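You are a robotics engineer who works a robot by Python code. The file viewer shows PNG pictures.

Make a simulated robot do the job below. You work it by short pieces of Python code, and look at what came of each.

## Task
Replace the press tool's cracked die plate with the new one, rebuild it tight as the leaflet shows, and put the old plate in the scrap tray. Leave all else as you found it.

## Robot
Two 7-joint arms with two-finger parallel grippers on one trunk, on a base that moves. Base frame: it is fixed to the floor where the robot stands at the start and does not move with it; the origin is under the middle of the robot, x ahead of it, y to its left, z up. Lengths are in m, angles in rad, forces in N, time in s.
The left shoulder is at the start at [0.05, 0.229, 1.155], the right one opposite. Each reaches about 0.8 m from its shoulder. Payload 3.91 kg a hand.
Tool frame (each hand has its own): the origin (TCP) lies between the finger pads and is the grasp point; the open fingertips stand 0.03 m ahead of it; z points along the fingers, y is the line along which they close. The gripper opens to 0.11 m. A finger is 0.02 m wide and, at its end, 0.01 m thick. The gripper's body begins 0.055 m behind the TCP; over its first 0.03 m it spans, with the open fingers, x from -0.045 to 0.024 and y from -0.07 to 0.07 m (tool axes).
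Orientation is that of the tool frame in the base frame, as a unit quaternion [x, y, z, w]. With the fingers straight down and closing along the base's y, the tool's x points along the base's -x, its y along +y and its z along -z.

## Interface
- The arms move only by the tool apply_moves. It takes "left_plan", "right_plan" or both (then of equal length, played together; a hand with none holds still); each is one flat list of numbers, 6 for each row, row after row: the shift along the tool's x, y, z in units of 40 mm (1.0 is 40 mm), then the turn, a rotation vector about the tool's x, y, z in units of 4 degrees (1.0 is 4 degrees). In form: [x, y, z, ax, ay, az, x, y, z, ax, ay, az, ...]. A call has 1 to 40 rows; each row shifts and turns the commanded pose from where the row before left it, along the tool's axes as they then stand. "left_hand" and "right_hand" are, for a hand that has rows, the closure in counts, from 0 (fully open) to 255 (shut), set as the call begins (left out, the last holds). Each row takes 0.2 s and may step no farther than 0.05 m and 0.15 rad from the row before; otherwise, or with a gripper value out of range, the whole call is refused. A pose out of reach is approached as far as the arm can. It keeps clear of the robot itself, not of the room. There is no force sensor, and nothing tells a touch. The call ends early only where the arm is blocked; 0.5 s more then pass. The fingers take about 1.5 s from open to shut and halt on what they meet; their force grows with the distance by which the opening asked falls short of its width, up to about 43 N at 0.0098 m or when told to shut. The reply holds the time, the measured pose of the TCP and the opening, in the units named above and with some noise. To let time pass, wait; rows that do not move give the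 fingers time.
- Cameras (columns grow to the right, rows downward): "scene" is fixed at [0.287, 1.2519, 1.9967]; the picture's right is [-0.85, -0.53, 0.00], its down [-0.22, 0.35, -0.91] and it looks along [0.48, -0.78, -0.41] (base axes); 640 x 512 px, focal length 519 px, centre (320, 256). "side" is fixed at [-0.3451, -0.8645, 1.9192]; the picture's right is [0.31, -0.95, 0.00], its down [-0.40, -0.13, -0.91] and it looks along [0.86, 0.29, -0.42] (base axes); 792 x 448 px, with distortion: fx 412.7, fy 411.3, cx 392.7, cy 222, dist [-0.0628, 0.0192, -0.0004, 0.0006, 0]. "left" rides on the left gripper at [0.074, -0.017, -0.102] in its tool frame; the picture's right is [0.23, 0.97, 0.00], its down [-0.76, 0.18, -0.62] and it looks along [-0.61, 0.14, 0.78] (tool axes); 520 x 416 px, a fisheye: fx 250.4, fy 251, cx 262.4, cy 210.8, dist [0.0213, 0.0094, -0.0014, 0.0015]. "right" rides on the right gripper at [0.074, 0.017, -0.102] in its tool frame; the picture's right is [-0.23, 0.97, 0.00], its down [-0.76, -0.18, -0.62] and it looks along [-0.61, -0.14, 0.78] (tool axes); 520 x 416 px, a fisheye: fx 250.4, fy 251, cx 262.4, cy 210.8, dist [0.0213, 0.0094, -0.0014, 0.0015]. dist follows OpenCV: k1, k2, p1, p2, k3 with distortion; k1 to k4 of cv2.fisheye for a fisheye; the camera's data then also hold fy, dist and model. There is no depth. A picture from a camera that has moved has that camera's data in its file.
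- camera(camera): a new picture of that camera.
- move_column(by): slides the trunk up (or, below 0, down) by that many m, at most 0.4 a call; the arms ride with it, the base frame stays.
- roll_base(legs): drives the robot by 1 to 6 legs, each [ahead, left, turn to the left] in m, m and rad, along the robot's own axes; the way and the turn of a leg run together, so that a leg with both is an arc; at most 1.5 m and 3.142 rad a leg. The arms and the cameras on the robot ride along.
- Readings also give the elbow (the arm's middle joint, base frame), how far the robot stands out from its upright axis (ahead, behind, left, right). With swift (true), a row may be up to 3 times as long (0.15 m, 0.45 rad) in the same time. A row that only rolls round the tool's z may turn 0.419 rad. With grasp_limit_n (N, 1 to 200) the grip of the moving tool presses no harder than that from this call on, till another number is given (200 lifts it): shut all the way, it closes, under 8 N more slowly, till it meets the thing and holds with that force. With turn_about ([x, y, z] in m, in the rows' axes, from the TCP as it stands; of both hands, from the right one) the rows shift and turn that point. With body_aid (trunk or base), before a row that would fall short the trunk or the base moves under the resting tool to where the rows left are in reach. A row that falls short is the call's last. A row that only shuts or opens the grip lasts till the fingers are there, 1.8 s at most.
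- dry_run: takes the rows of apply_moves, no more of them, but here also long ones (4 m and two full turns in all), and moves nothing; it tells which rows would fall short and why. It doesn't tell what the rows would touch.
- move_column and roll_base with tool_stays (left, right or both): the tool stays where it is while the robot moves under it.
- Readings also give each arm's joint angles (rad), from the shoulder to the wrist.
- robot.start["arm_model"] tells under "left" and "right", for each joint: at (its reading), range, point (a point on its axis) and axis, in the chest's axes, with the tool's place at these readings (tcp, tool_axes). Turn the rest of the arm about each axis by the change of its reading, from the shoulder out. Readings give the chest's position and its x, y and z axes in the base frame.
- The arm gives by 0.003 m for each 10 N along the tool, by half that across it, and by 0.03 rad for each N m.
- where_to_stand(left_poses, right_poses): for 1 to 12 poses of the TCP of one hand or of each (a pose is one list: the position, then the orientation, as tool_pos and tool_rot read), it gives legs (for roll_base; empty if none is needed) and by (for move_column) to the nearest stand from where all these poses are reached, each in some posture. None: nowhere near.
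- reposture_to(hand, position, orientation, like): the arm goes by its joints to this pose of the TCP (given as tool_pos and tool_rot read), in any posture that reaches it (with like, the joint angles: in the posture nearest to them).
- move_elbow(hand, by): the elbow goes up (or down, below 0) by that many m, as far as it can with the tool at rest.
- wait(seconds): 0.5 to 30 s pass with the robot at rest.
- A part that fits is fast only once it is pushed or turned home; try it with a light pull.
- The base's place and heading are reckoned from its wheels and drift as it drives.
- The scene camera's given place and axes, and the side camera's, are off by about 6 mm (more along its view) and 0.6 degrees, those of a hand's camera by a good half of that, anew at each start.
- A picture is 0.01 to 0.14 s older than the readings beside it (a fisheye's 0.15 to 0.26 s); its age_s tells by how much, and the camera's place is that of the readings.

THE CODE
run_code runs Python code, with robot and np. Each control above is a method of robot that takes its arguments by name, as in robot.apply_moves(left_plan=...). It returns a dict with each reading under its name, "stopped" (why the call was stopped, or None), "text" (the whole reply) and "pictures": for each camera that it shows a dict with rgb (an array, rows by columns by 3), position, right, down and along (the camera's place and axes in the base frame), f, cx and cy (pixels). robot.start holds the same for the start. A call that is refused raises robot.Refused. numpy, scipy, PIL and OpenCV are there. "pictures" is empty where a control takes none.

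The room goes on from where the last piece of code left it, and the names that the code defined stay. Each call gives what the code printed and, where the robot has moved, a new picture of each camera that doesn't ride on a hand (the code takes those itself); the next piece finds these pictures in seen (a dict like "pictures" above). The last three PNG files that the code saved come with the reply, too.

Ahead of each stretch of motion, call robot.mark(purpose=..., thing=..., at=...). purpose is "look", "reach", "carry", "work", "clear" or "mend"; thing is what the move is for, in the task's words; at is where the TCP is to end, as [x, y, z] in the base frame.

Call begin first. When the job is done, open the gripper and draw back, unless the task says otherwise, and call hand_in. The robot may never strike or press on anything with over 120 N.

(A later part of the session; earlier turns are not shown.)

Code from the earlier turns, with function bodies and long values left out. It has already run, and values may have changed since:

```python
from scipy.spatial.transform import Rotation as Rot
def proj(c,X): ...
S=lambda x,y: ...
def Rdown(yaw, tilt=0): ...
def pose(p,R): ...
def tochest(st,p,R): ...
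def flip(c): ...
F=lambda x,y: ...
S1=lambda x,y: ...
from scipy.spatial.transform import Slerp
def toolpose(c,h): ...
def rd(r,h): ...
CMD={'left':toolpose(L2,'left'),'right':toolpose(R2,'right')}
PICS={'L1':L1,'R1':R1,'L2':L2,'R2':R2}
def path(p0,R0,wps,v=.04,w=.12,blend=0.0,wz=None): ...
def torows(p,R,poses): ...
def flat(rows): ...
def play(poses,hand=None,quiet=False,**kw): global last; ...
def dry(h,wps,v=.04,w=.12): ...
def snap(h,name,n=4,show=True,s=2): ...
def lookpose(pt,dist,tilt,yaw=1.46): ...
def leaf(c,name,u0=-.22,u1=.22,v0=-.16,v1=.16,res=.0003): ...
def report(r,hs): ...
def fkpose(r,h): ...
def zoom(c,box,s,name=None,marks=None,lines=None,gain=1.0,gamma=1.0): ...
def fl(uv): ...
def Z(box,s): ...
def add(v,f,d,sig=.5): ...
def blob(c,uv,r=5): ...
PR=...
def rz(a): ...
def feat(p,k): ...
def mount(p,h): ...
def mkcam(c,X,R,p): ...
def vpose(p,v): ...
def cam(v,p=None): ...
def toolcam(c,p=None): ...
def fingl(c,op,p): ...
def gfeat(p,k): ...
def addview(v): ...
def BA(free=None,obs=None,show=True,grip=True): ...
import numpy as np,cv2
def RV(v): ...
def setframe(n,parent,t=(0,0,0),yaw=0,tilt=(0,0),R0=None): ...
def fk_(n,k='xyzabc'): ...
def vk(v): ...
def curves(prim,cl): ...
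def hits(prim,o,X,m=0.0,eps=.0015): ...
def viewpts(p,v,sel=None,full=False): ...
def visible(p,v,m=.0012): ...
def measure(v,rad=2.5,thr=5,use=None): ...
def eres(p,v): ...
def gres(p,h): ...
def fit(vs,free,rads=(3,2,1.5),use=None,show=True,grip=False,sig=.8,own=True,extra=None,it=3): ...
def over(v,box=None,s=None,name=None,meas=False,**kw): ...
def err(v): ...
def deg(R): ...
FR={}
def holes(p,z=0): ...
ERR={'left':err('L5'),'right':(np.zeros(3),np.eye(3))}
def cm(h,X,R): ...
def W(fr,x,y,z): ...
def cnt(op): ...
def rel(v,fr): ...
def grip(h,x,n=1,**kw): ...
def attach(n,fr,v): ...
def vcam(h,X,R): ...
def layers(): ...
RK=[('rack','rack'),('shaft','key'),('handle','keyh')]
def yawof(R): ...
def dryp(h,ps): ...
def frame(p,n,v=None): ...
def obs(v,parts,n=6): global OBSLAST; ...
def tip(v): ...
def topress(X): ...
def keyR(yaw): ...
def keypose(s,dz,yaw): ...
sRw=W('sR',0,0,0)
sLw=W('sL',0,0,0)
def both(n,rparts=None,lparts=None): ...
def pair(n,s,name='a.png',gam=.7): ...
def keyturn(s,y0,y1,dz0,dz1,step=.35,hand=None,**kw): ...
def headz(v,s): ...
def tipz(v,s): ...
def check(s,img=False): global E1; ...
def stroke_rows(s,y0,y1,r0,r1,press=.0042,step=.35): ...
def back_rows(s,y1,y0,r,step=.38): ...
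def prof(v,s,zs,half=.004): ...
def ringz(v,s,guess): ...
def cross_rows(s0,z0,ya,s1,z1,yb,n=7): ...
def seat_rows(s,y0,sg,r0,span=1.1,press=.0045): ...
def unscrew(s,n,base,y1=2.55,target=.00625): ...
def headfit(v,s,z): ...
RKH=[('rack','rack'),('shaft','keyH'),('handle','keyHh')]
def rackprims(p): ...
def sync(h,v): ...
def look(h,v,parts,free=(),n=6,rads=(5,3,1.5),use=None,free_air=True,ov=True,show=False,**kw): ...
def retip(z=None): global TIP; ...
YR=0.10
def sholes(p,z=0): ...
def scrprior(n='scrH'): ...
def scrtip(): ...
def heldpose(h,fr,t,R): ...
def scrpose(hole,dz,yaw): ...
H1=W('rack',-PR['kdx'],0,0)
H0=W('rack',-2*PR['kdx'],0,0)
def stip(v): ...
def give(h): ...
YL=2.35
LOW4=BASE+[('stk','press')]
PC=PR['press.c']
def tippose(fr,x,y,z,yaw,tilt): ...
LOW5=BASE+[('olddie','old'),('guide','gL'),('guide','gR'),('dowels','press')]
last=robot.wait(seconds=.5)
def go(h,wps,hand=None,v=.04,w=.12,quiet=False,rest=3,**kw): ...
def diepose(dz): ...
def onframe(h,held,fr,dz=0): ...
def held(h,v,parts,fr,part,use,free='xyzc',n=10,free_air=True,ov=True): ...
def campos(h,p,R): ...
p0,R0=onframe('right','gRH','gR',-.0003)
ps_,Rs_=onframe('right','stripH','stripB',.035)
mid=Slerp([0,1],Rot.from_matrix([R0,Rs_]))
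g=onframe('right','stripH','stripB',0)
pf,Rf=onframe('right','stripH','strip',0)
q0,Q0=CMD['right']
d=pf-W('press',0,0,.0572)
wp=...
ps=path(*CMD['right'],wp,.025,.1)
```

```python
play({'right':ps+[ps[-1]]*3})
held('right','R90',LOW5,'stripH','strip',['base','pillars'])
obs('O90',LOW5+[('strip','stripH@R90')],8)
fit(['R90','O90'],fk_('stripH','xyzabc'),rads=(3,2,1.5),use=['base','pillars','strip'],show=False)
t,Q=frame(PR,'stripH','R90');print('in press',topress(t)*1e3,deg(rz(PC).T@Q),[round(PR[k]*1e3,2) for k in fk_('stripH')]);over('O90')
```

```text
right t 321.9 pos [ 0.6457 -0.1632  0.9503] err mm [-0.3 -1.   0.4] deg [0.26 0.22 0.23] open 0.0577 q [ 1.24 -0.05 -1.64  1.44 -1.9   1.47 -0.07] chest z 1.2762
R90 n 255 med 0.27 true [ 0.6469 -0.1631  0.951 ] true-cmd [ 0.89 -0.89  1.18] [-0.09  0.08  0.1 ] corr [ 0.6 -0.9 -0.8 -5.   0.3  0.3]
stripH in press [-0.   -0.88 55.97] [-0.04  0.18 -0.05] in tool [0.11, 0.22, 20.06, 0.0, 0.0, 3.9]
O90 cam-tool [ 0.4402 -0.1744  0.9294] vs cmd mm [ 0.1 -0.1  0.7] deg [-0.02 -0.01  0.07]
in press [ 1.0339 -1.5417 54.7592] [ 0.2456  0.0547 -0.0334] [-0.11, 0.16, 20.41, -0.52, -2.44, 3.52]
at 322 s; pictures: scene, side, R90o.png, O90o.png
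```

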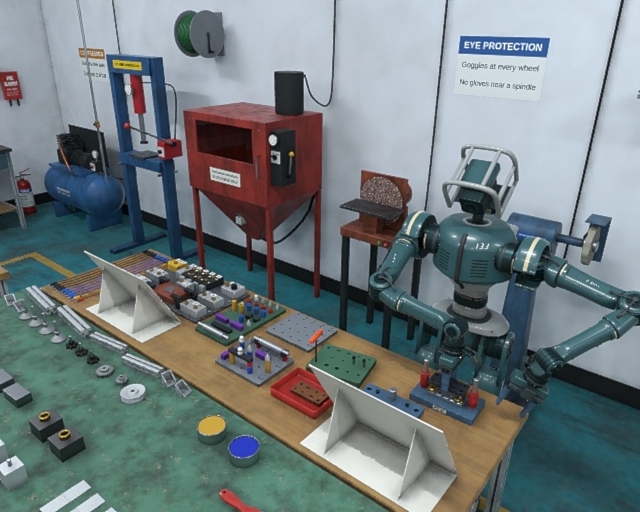

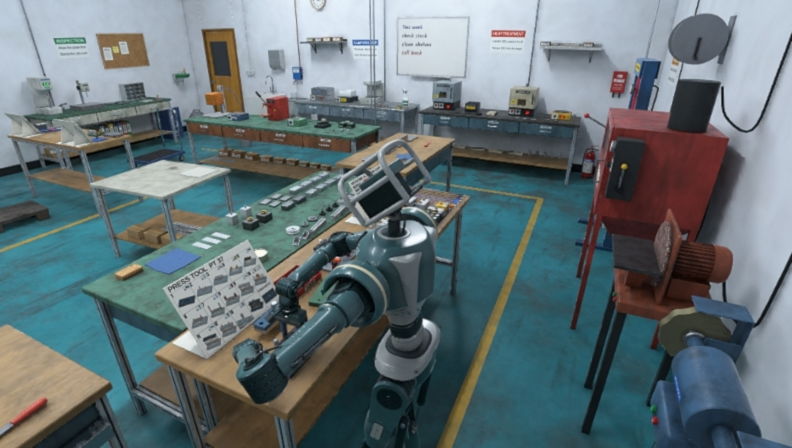

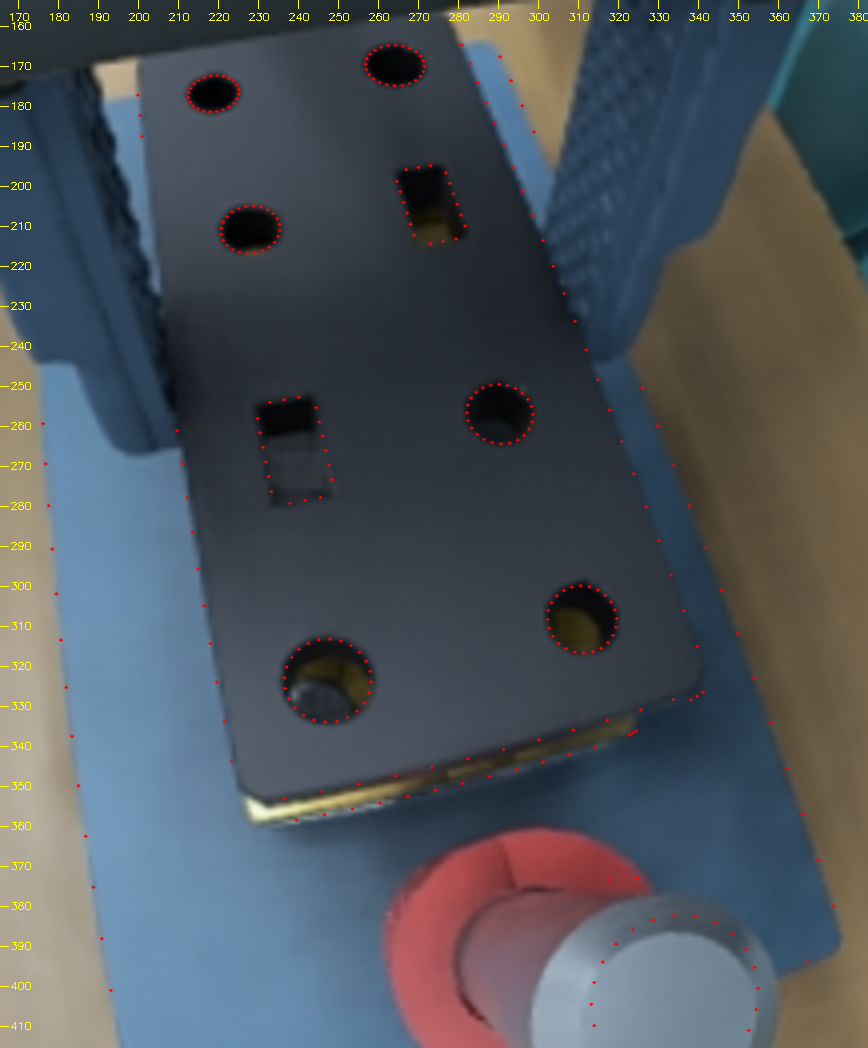

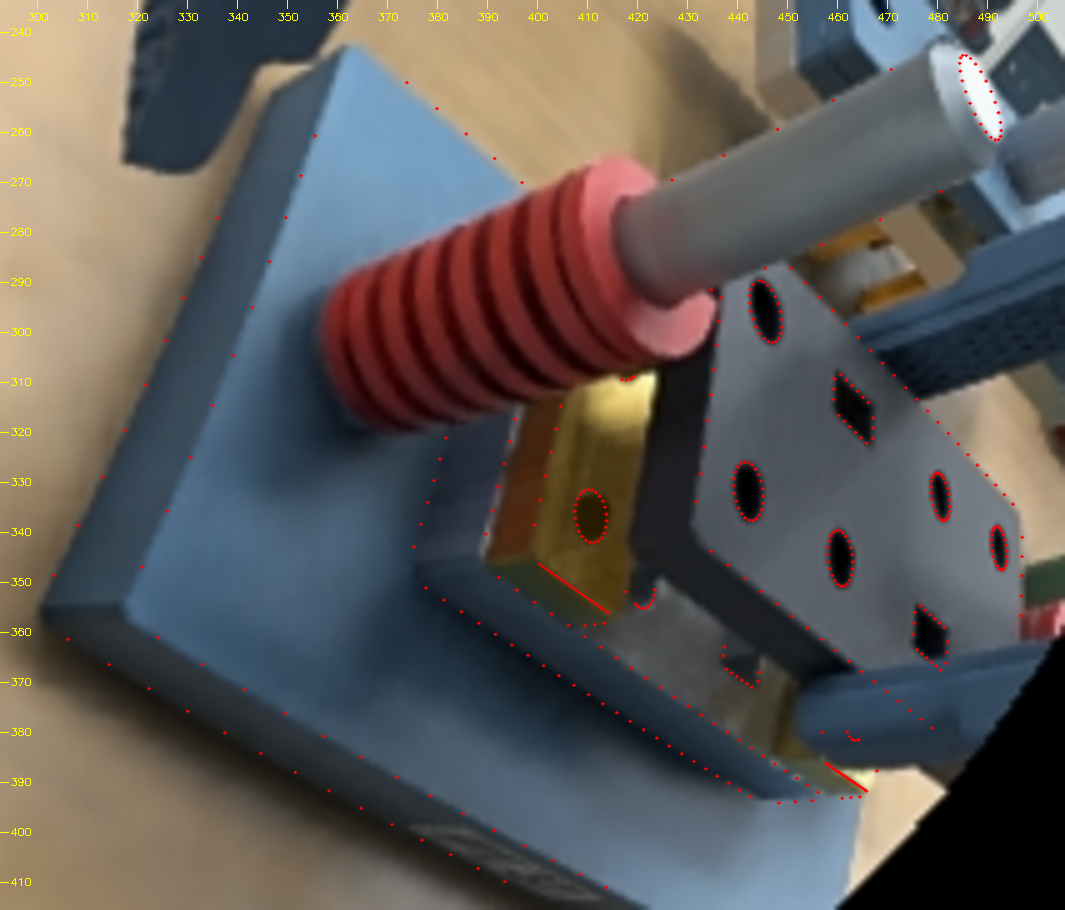

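```python
fit(['R90','O90'],fk_('stripH','xyzabc'),rads=(5,3,2,1.5),use=['base','pillars','strip'],show=False)
t,Q=frame(PR,'stripH','R90');print('in press',topress(t)*1e3,deg(rz(PC).T@Q),[round(PR[k]*1e3,2) for k in fk_('stripH')]);over('R90')
```

```text
in press [ 1.0347 -1.5428 54.7597] [ 0.2452  0.0549 -0.0344] [-0.11, 0.16, 20.41, -0.51, -2.44, 3.53]
at 322 s; pictures: R90o.png
```

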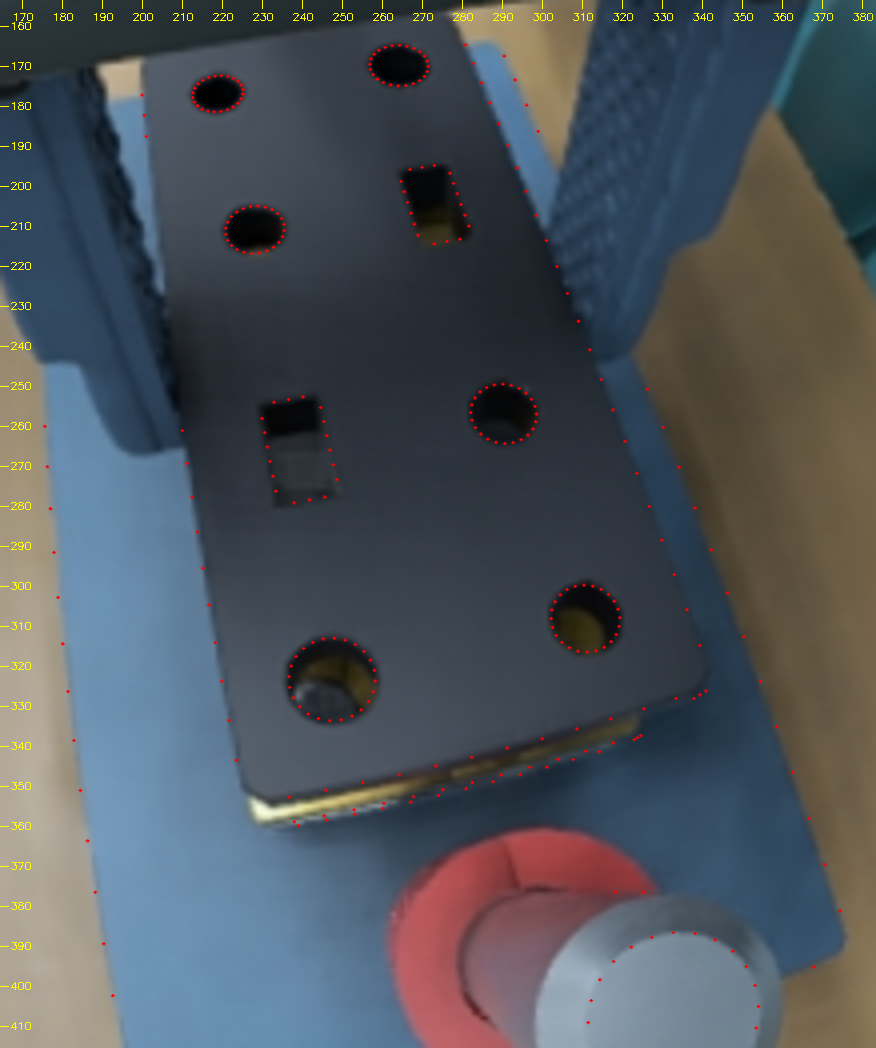

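```python
sync('right','R90')
go('right',[onframe('right','stripH','strip',.0118)],v=.004,w=.01)
look('right','R91',LOW5+[('strip','stripH')],use=['base','pillars'],n=10,ov=False)
obs('O91',LOW5+[('strip','stripH@R91')],8)
fit(['R91','O91'],[],rads=(5,3,2,1.5),use=['base','pillars','strip'],show=False)
t,Q=frame(PR,'stripH','R91');print('in press',topress(t)*1e3,deg(rz(PC).T@Q))
sync('right','R91');e=topress(t)*1e3
if np.hypot(e[0],e[1])<1.3:
    go('right',[onframe('right','stripH','strip',.0108),onframe('right','stripH','strip',.004)],v=.002,w=.01,rest=2)
    print('give',give('right'))
    look('right','R92',LOW5+[('strip','stripH')],use=['base','pillars'],n=8,ov=False,free_air=False)
    obs('O92',LOW5+[('strip','stripH@R92')],8)
    fit(['R92','O92'],[],rads=(5,3,2,1.5),use=['base','pillars','strip'],show=False)
    t,Q=frame(PR,'stripH','R92');print('in press',topress(t)*1e3,deg(rz(PC).T@Q));over('R92')
```

```text
right t 323.0 pos [ 0.6459 -0.1616  0.945 ] err mm [ 0.8 -0.6 -0.6] deg [ 0.16 -0.   -0.08] open 0.0577 q [ 1.23 -0.05 -1.64  1.42 -1.9   1.46 -0.08] chest z 1.2762
R91 n 35 med 0.27 true [ 0.6444 -0.1617  0.9464] true-cmd [-0.71 -0.75  0.78] [ 0.29 -0.07 -0.08] corr [-0.2 -0.5 -0.8  1.5 -0.6  1.8]
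O91 cam-tool [ 0.4403 -0.1744  0.9294] vs cmd mm [ 0.2 -0.1  0.7] deg [-0.02 -0.01  0.07]
in press [-1.7142 -0.7516 50.8545] [0.6576 0.1085 0.0777]
at 323 s; pictures: scene, side
```

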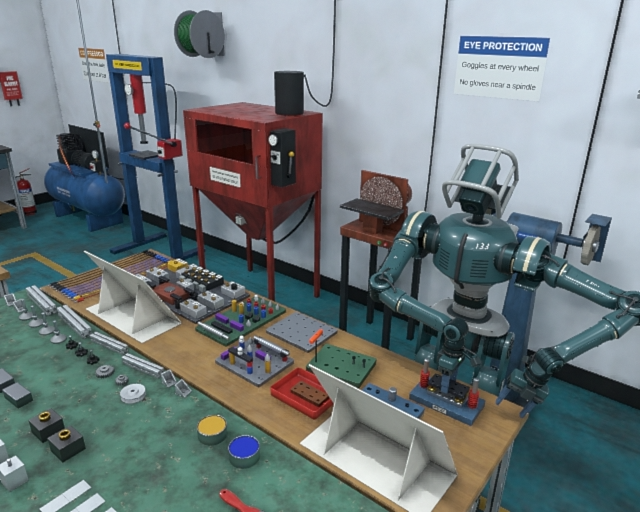

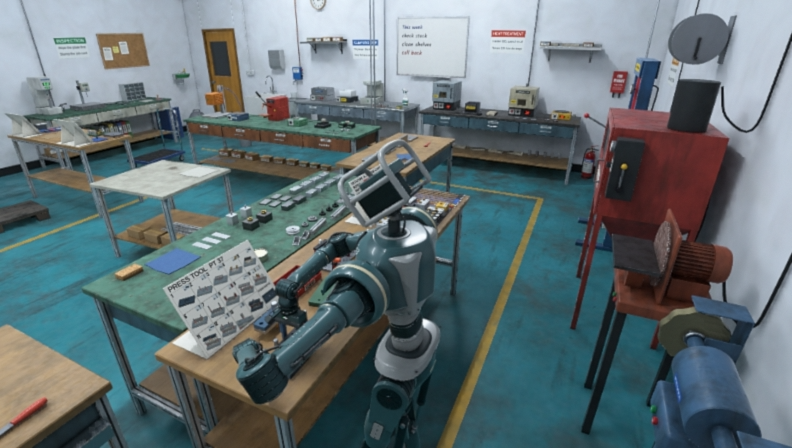

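```python
over('R91');over('O91')
```

```text
at 323 s; pictures: R91o.png, O91o.png
```

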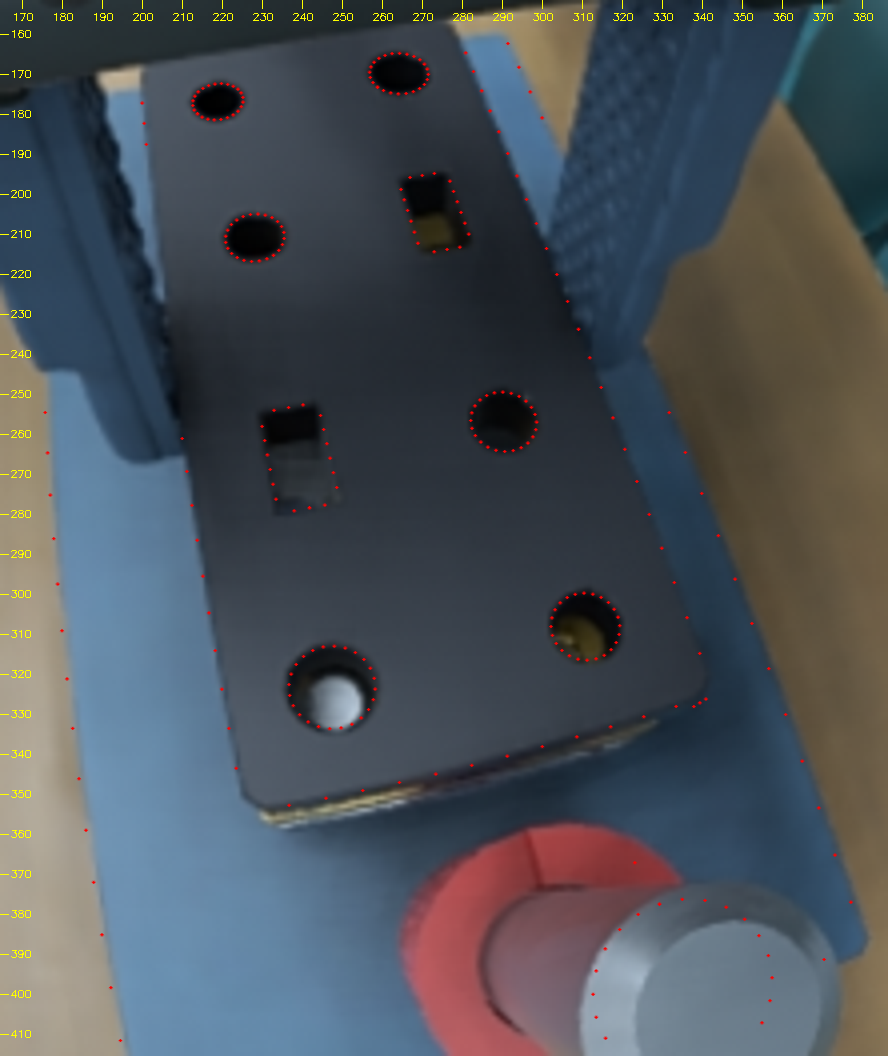

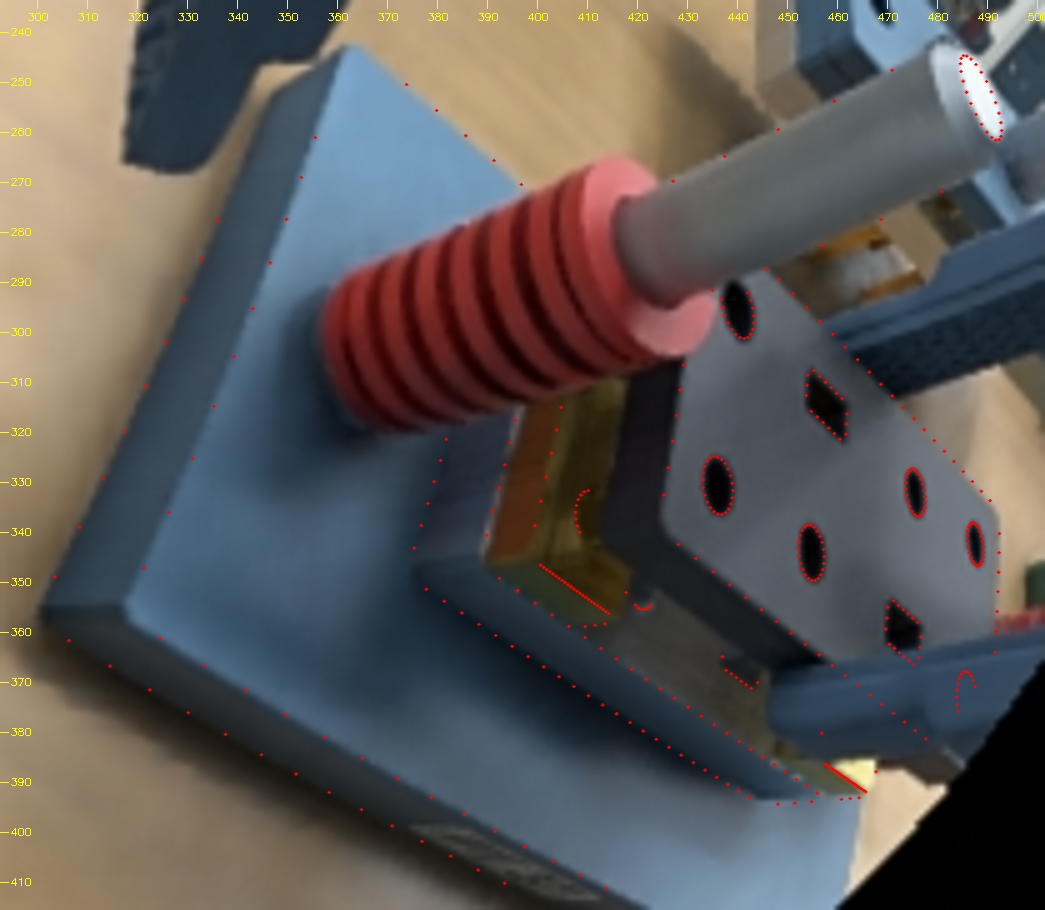

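```python
def seed(v,X,R):
    c=PICS[v]
    for k,x in zip(vk(v),np.r_[X-c['tp'][0],Rot.from_matrix(R@c['tp'][1].T).as_rotvec()]): PR[k]=float(x)
def trueheld(fr,t,R):
    par,R0=FR[fr];tl=np.array([PR[fr+'.'+k] for k in 'xyz']);Rl=RV([PR[fr+'.a'],PR[fr+'.b'],0])@RV([0,0,PR[fr+'.c']])@R0
    Q=R@Rl.T;return np.array(t)-Q@tl,Q
for dx,dy in((0,0),(-.0005,.0005)):
    seed('R91',*trueheld('stripH',W('press',dx,dy,.0375+.0118),rz(PC)))
    fit(['R91','O91'],[],rads=(5,3,2,1.5),use=['base','pillars','strip'],show=False)
    t,Q=frame(PR,'stripH','R91');print('in press',topress(t)*1e3,deg(rz(PC).T@Q))
over('R91')
```

```text
in press [ 0.363   0.2237 49.5529] [ 0.2607  0.0454 -0.107 ]
in press [ 0.3629  0.2238 49.5529] [ 0.2606  0.0454 -0.1069]
at 323 s; pictures: R91o.png
```

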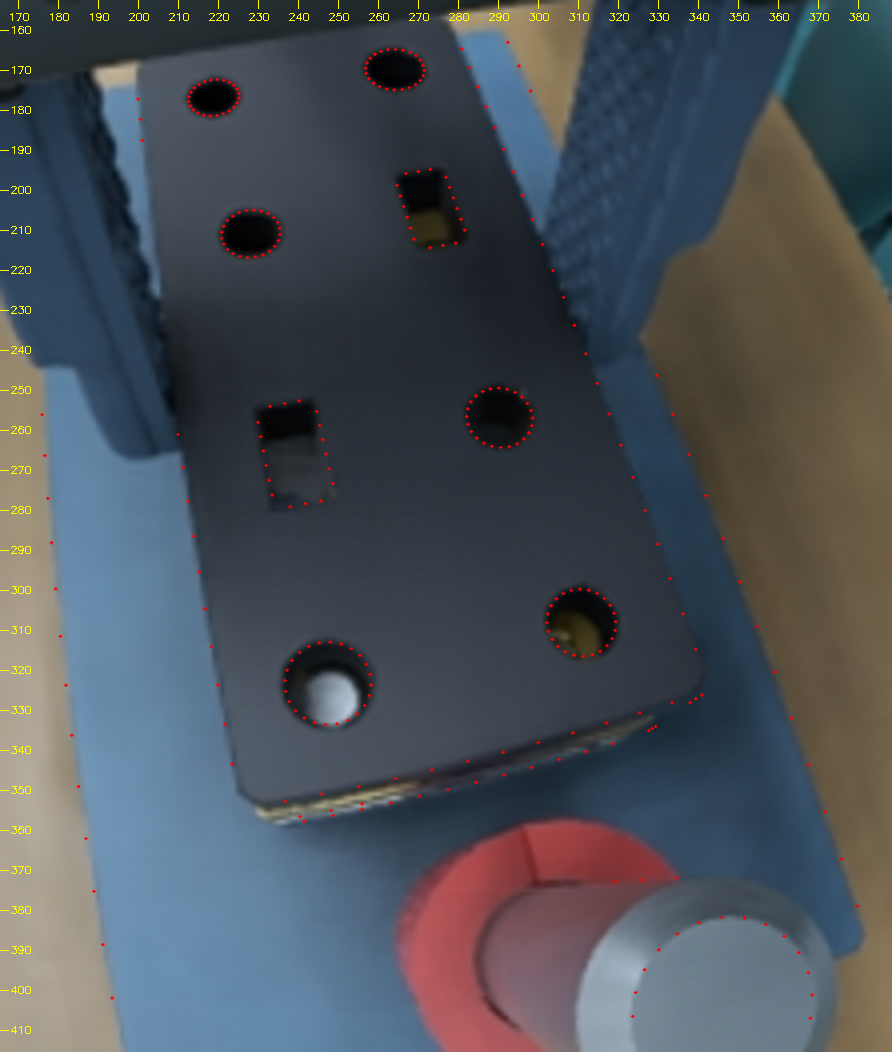

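```python
sync('right','R91')
go('right',[onframe('right','stripH','strip',.0108),onframe('right','stripH','strip',.004)],v=.002,w=.01,rest=1)
g=give('right');print('give',g)
if g<.0025:
    go('right',[onframe('right','stripH','strip',-.0025)],v=.0022,w=.01,rest=2)
    print('give',give('right'))
c=snap('right','R92',8)
obs('O92',LOW4,8);fit(['O92'],[],rads=(2,1.5),use=['base','pillars'],show=False);over('O92')
```

```text
right t 324.5 pos [ 0.6455 -0.16    0.9368] err mm [ 0.6  1.5 -1.2] deg [-0.43  0.16 -0.06] open 0.0577 q [ 1.22 -0.06 -1.65  1.4  -1.9   1.45 -0.1 ] chest z 1.2761
give -0.0012324154902982887
right t 325.8 pos [ 0.6439 -0.1599  0.9332] err mm [-1.   1.6  1.7] deg [ 0.01 -0.2   0.05] open 0.0577 q [ 1.21 -0.06 -1.66  1.39 -1.91  1.44 -0.1 ] chest z 1.2762
give 0.001667584509701725
R92 cam-tool [ 0.6443 -0.1605  0.9335] vs cmd mm [-0.6  1.   2. ] deg [-0.17 -0.12 -0.12]
O92 cam-tool [ 0.4405 -0.1746  0.9295] vs cmd mm [ 0.3 -0.4  0.8] deg [-0.    0.01  0.07]
at 326 s; pictures: scene, side, R92.png, O92o.png
```

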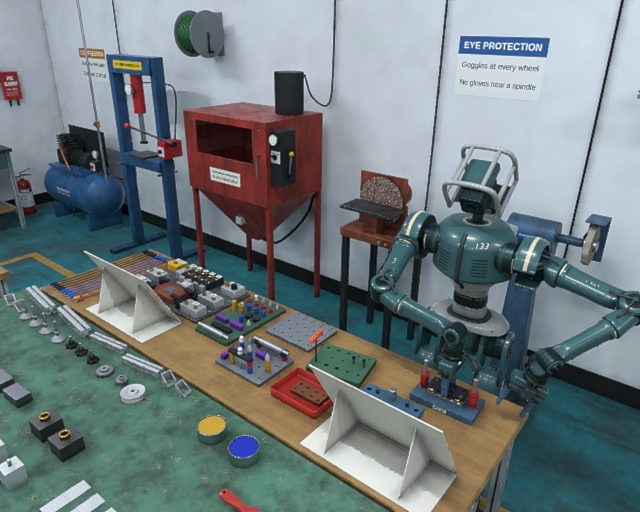

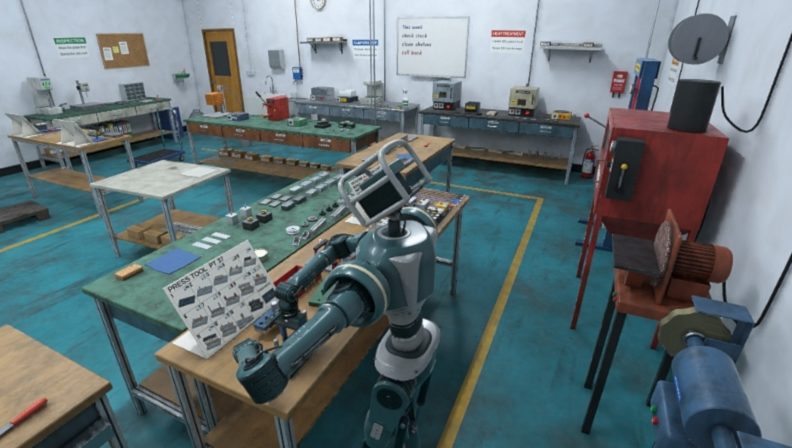

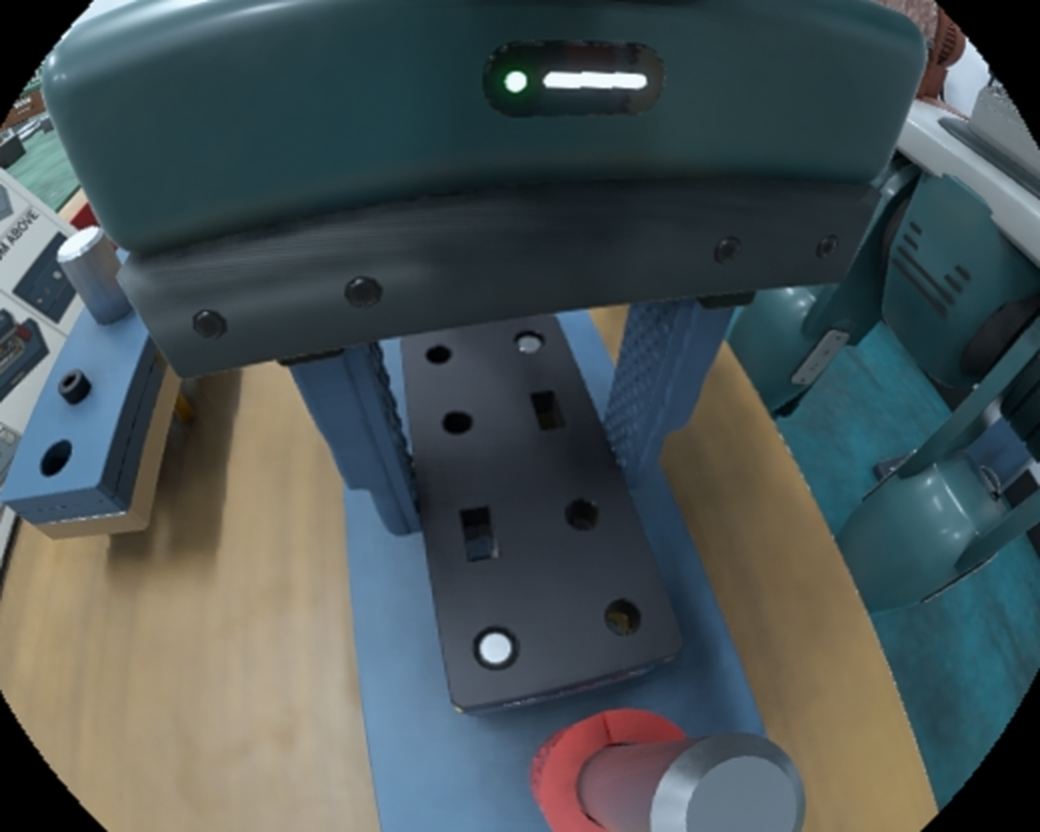

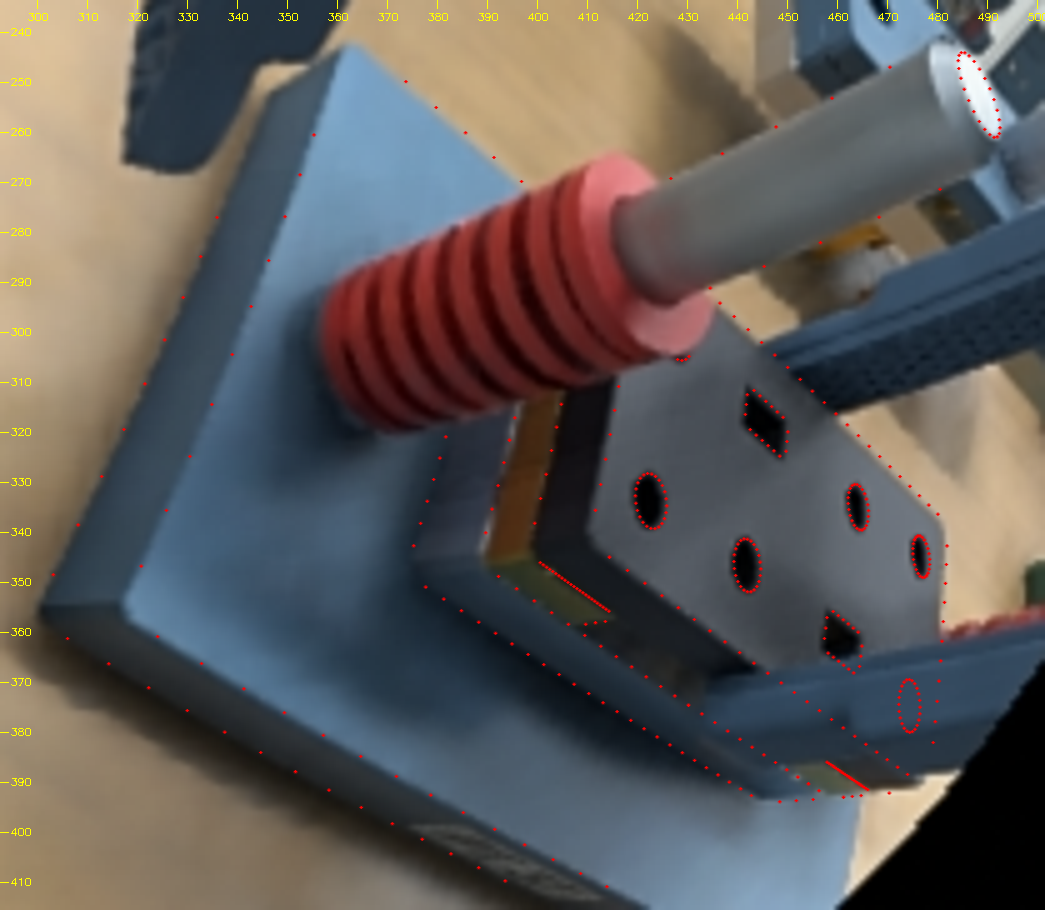

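```python
print(H0,H1,RK,RKH,YR,YL,sRw,sLw,topress(sLw),topress(sRw))
p0,R0=onframe('right','stripH','strip',-.0003)
robot.mark(purpose='clear',thing='stripper',at=[float(x) for x in p0+[0,0,.09]])
play({'right':[(p0,R0)]*3},{'right':cnt(.074)},quiet=True);print(last['right_opening'])
gS=cm('right',np.array([H0[0],H0[1],.924]),Rdown(.10))
wp=[(p0+[0,0,.02],R0,.015),(p0+[0.004,0,.075],R0),(p0+[.045,0,.098],Rdown(-.05)),(np.array([.79,-.162,1.03]),Rdown(.03)),(gS[0]+[-.02,0,.06],gS[1]),(gS[0]+[0,0,.028],gS[1],.02)]
ps=path(*CMD['right'],wp,.035,.1)
print(np.round([topress(p)*1e3 for p,R in ps]).tolist())
```

```text
[ 0.9564 -0.1623  0.8733] [ 0.9982 -0.1596  0.8733] [('rack', 'rack'), ('shaft', 'key'), ('handle', 'keyh')] [('rack', 'rack'), ('shaft', 'keyH'), ('handle', 'keyHh')] 0.1 2.35 [ 0.6966 -0.1509  0.92  ] [ 0.5968 -0.1731  0.92  ] [-0.0486 -0.0158  0.045 ] [0.0486 0.0158 0.045 ]
0.0748
[[-2.0, 0.0, 66.0], [-2.0, 0.0, 82.0], [1.0, 1.0, 115.0], [15.0, 2.0, 141.0], [44.0, 5.0, 157.0], [77.0, 8.0, 156.0], [110.0, 11.0, 156.0], [143.0, 14.0, 155.0], [175.0, 17.0, 145.0], [207.0, 20.0, 135.0], [238.0, 23.0, 125.0], [270.0, 26.0, 115.0], [291.0, 28.0, 102.0], [301.0, 29.0, 86.0], [306.0, 30.0, 78.0]]
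at 327 s; pictures: scene, side
```

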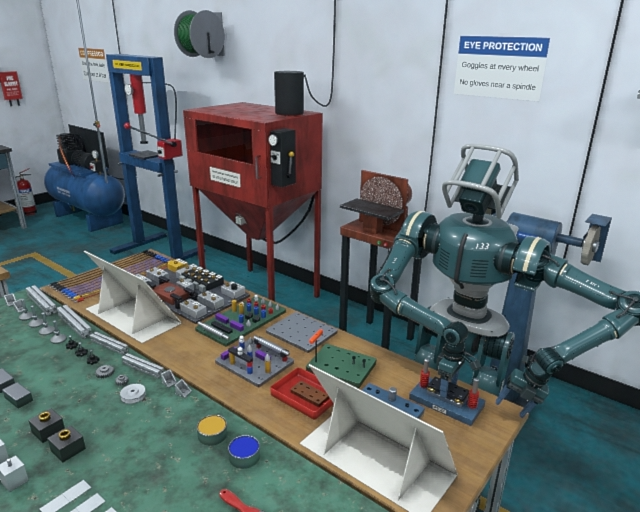

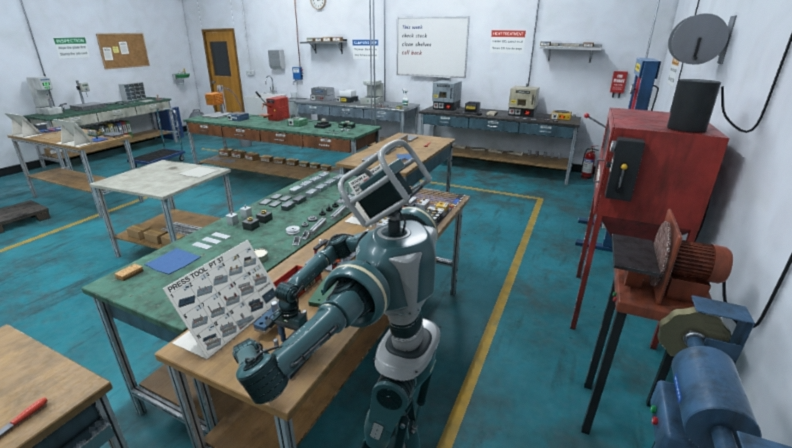

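```python
play({'right':ps[:3]},quiet=True)
robot.mark(purpose='reach',thing='long screw',at=[float(H0[0]),float(H0[1]),.924])
play({'right':ps[3:]+[ps[-1]]*3},{'right':cnt(.030)})
setframe('s0',None,(H0[0],H0[1],.906)) if FR['rack'][0] is None else setframe('s0',FR['rack'][0],(H0[0],H0[1],.906))
setframe('s1',FR['rack'][0],(H1[0],H1[1],.906))
c=look('right','R93',RK+[('screw','s0'),('screw','s1')],use=['rack'],n=8,ov=False)
fit(['R93'],fk_('s0','xy')+fk_('s1','xy'),rads=(5,3,1.5),use=['screw'],own=False,show=False)
print([round(PR[k],4) for k in fk_('s0')],[round(PR[k],4) for k in fk_('s1')]);over('R93')
obs('O93',LOW4,8);fit(['O93'],[],rads=(2,1.5),use=['base','pillars','stk'],show=False);over('O93')
```

```text
right t 330.7 pos [ 0.9541 -0.1604  0.9514] err mm [-0.5  1.3 -1.7] deg [-0.33  0.16 -0.28] open 0.0305 q [ 1.23  0.86 -1.59  1.89 -1.86  1.38 -0.72] chest z 1.2762
R93 n 144 med 0.25 true [ 0.9556 -0.161   0.9516] true-cmd [ 1.06  0.73 -1.52] [-0.46  0.12 -0.32] corr [ 1.  -0.8 -0.9 -0.9 -0.6 -0.2]
[0.9568, -0.1621, 0.906, 0.0, 0.0, 0.0] [0.9969, -0.1595, 0.906, 0.0, 0.0, 0.0]
O93 cam-tool [ 0.4403 -0.1746  0.9295] vs cmd mm [ 0.2 -0.4  0.8] deg [ 0.   -0.01  0.07]
at 331 s; pictures: scene, side, R93o.png, O93o.png
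```

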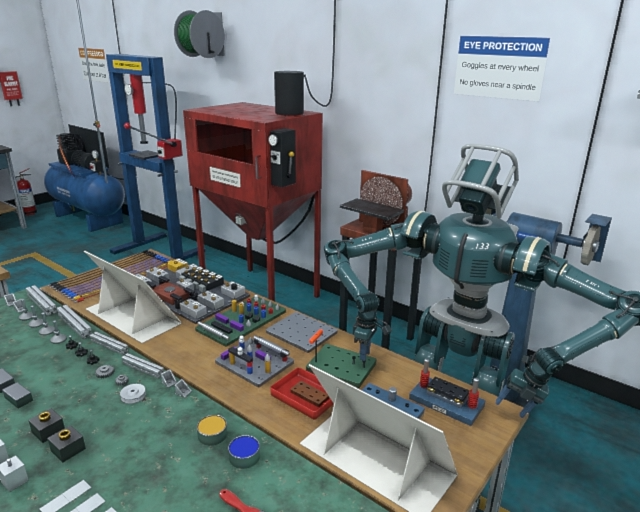

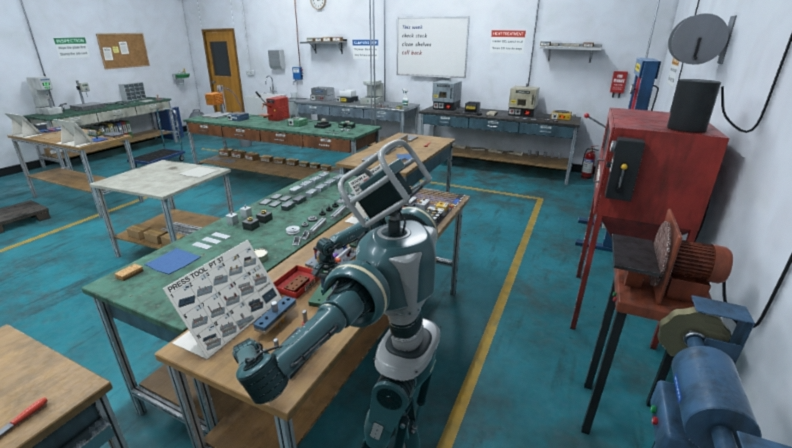

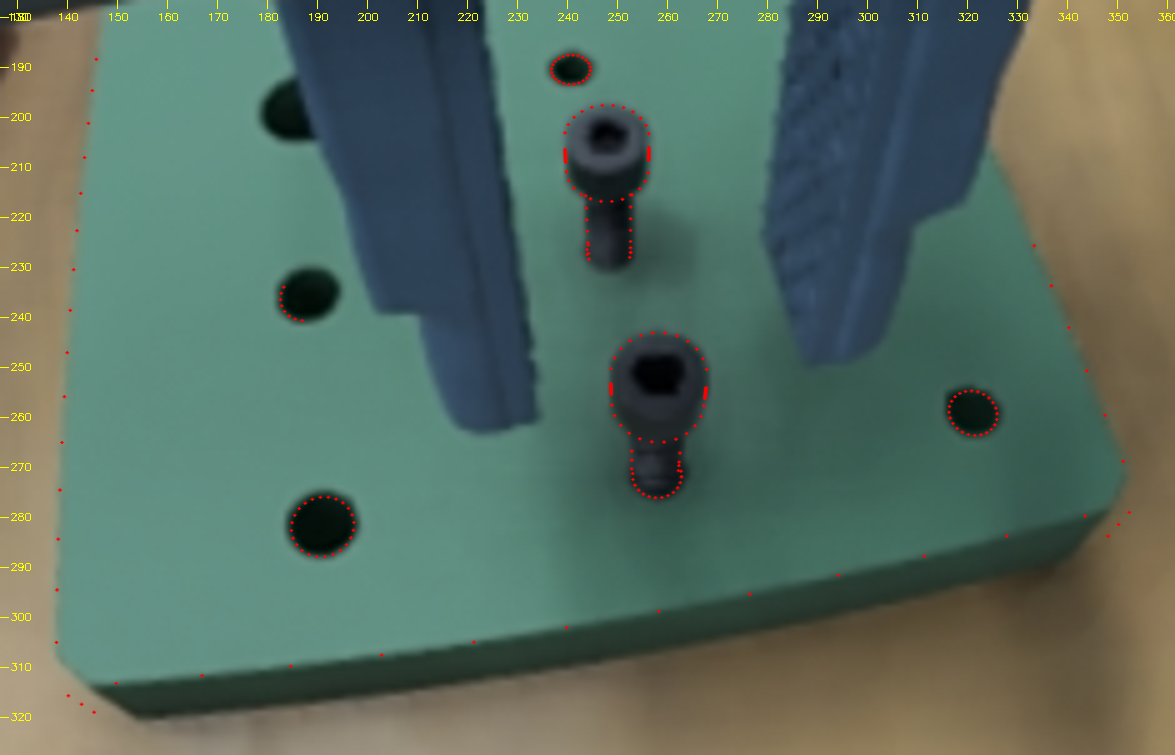

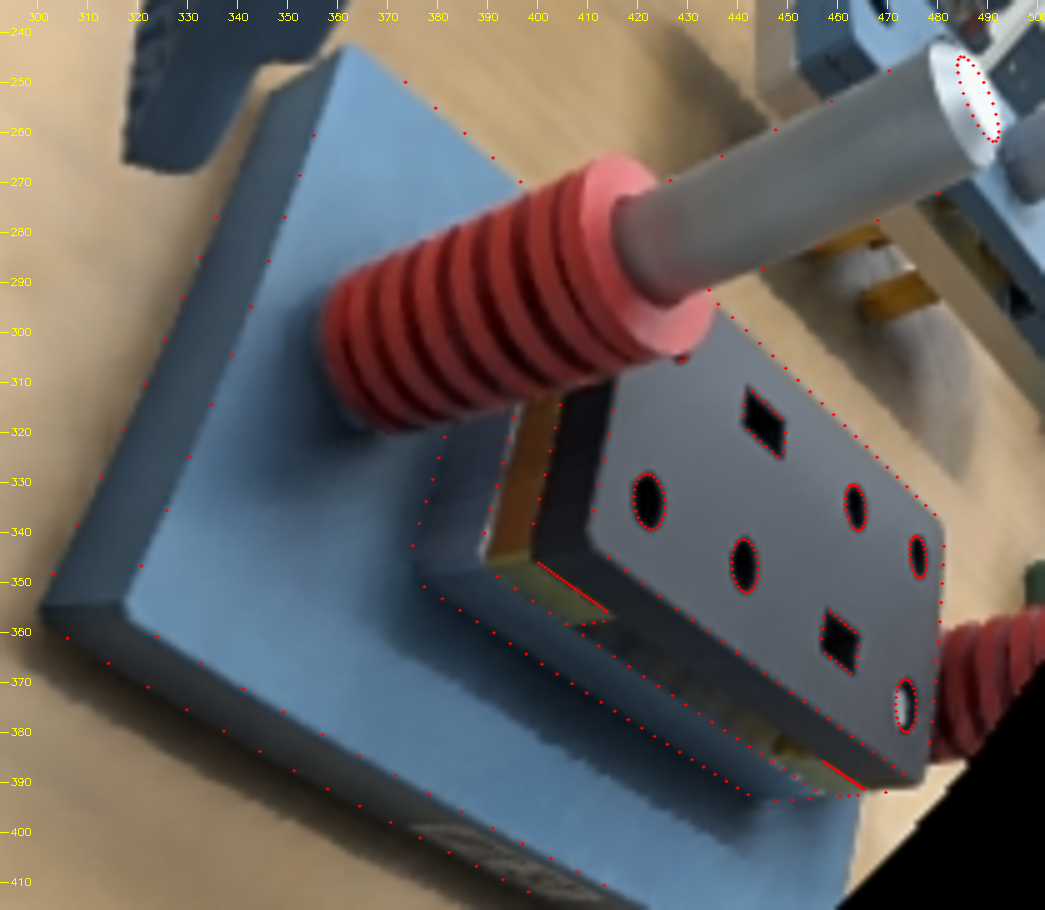

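```python
g=cm('right',np.array([PR['s0.x'],PR['s0.y'],.924]),Rdown(.10))
go('right',[(g[0]+[0,0,.012],g[1],.01),(g[0],g[1],.006)],v=.01,w=.05,rest=1)
grip('right',255)
setframe('scrH','tool',(0,0,.018),R0=Rdown(0).T);scrprior()
hL=W('press',-.0486,-.0158,.0375);hR=W('press',.0486,.0158,.0375)
YL2=-.45
pf,Rf=scrpose(hL,.006,YL2)
robot.mark(purpose='carry',thing='long screw',at=[float(x) for x in scrpose(hL,-.0374,YL2)[0]])
q0,Q0=CMD['right']
wp=[(q0+[0,0,.024],Q0,.008),(q0+[-.004,0,.055],Q0),(W('press',.20,-.015,.13),Rdown(-.05)),(W('press',.09,-.045,.135),Rdown(-.2)),(W('press',0,-.035,.132),Rdown(-.38)),(pf+[.004,0,.012],Rf,.02),(pf,Rf,.008)]
ps=path(*CMD['right'],wp,.03,.1);dryp('right',ps+path(pf,Rf,[scrpose(hL,-.04,YL2)]))
print(np.round([topress(p)*1e3 for p,R in ps]).tolist())
```

```text
right t 332.0 pos [ 0.9559 -0.1626  0.9238] err mm [ 0.3 -1.2 -0.5] deg [ 0.14 -0.05  0.28] open 0.0305 q [ 1.18  0.85 -1.62  1.86 -1.92  1.32 -0.73] chest z 1.2762
right t 332.8 pos [ 0.9559 -0.1626  0.9238] err mm [ 0.3 -1.2 -0.5] deg [ 0.14 -0.05  0.28] open 0.012 q [ 1.18  0.85 -1.62  1.86 -1.92  1.32 -0.73] chest z 1.2762
22 every row is in reach
[[307.0, 30.0, 53.0], [307.0, 30.0, 61.0], [307.0, 30.0, 69.0], [306.0, 30.0, 87.0], [292.0, 25.0, 107.0], [266.0, 13.0, 114.0], [239.0, 2.0, 120.0], [212.0, -10.0, 127.0], [185.0, -19.0, 131.0], [156.0, -27.0, 132.0], [127.0, -35.0, 133.0], [99.0, -43.0, 135.0], [69.0, -43.0, 134.0], [40.0, -39.0, 133.0], [10.0, -36.0, 132.0], [-12.0, -30.0, 130.0], [-30.0, -22.0, 128.0], [-46.0, -15.0, 124.0], [-49.0, -15.0, 117.0], [-50.0, -15.0, 113.0]]
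at 333 s; pictures: scene, side
```

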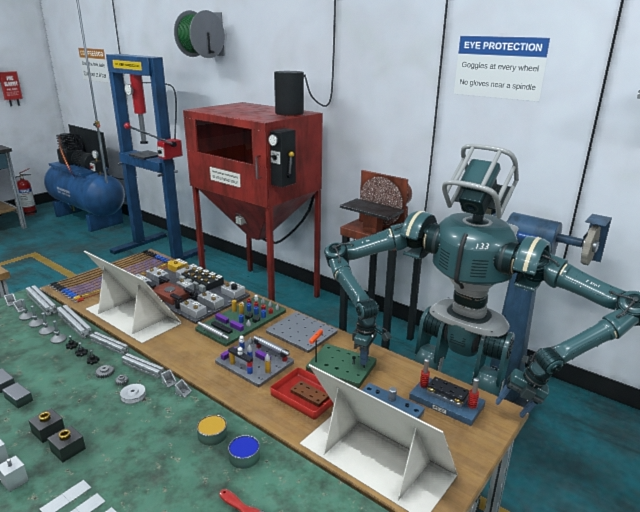

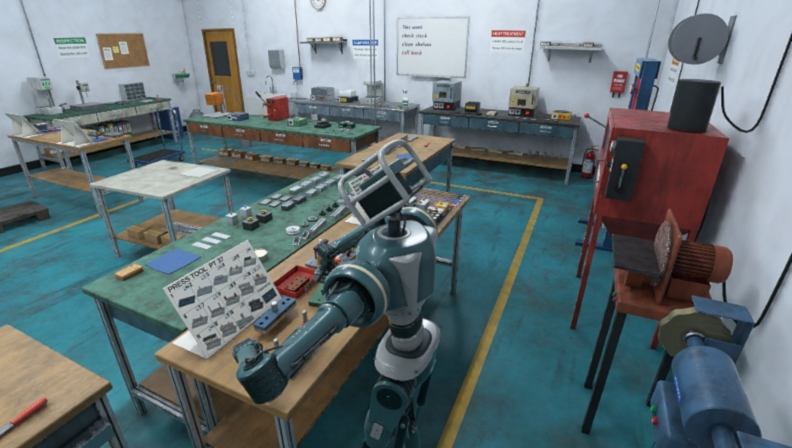

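```python
play({'right':ps+[ps[-1]]*3})
def scrlook(n,hole,free='xyzab',free_air=True,show=True):
    e=ERR['right']
    look('right','R%d'%n,LOW4+[('screw','scrH')],use=['base','pillars','stk'],n=10,ov=False,free_air=False)
    obs('O%d'%n,LOW4+[('screw','scrH@R%d'%n)],10);fit(['O%d'%n],[],rads=(2,1.5),use=['base','pillars','stk'],show=False)
    if free: fit(['R%d'%n,'O%d'%n],fk_('scrH',free),rads=(4,2,1.5),use=['base','pillars','stk','screw'],show=False)
    if free_air: sync('right','R%d'%n)
    t,Q=frame(PR,'scrH','R%d'%n)
    print('tip-hole',(rz(PC).T@(stip('R%d'%n)-hole)*1e3).round(2),'axis',np.degrees(Q[:2,2]).round(2),[round(PR[k]*1e3,2) for k in fk_('scrH')])
    if show:
        for v in('R%d'%n,'O%d'%n):
            u=np.round(fl(proj(cam(v),hole+[0,0,.02]))).astype(int);over(v,(u[0]-45,u[1]-45,u[0]+45,u[1]+45),s=10)
scrlook(94,hL)
```

```text
right t 337.5 pos [ 0.5964 -0.1747  0.9849] err mm [ 0.8 -2.3 -3.1] deg [ 0.11 -0.22  0.65] open 0.012 q [ 1.25 -0.2  -1.56  1.35 -1.9   1.57  0.3 ] chest z 1.2792
R94 n 249 med 0.30 true [ 0.5983 -0.1756  0.987 ] true-cmd [ 2.76 -3.24 -1.03] [-0.11 -0.23  0.39] corr [ 1.1 -1.   0.3 -3.4 -1.5 -1.3]
O94 cam-tool [ 0.4402 -0.1745  0.9299] vs cmd mm [ 0.1 -0.3  1.2] deg [-0.   -0.01  0.07]
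tip-hole [ 1.79 -2.72  4.58] axis [-0.09  0.31] [0.14, -0.09, 18.65, 5.55, -0.85, 0.0]
at 338 s; pictures: scene, side, R94o.png, O94o.png
```

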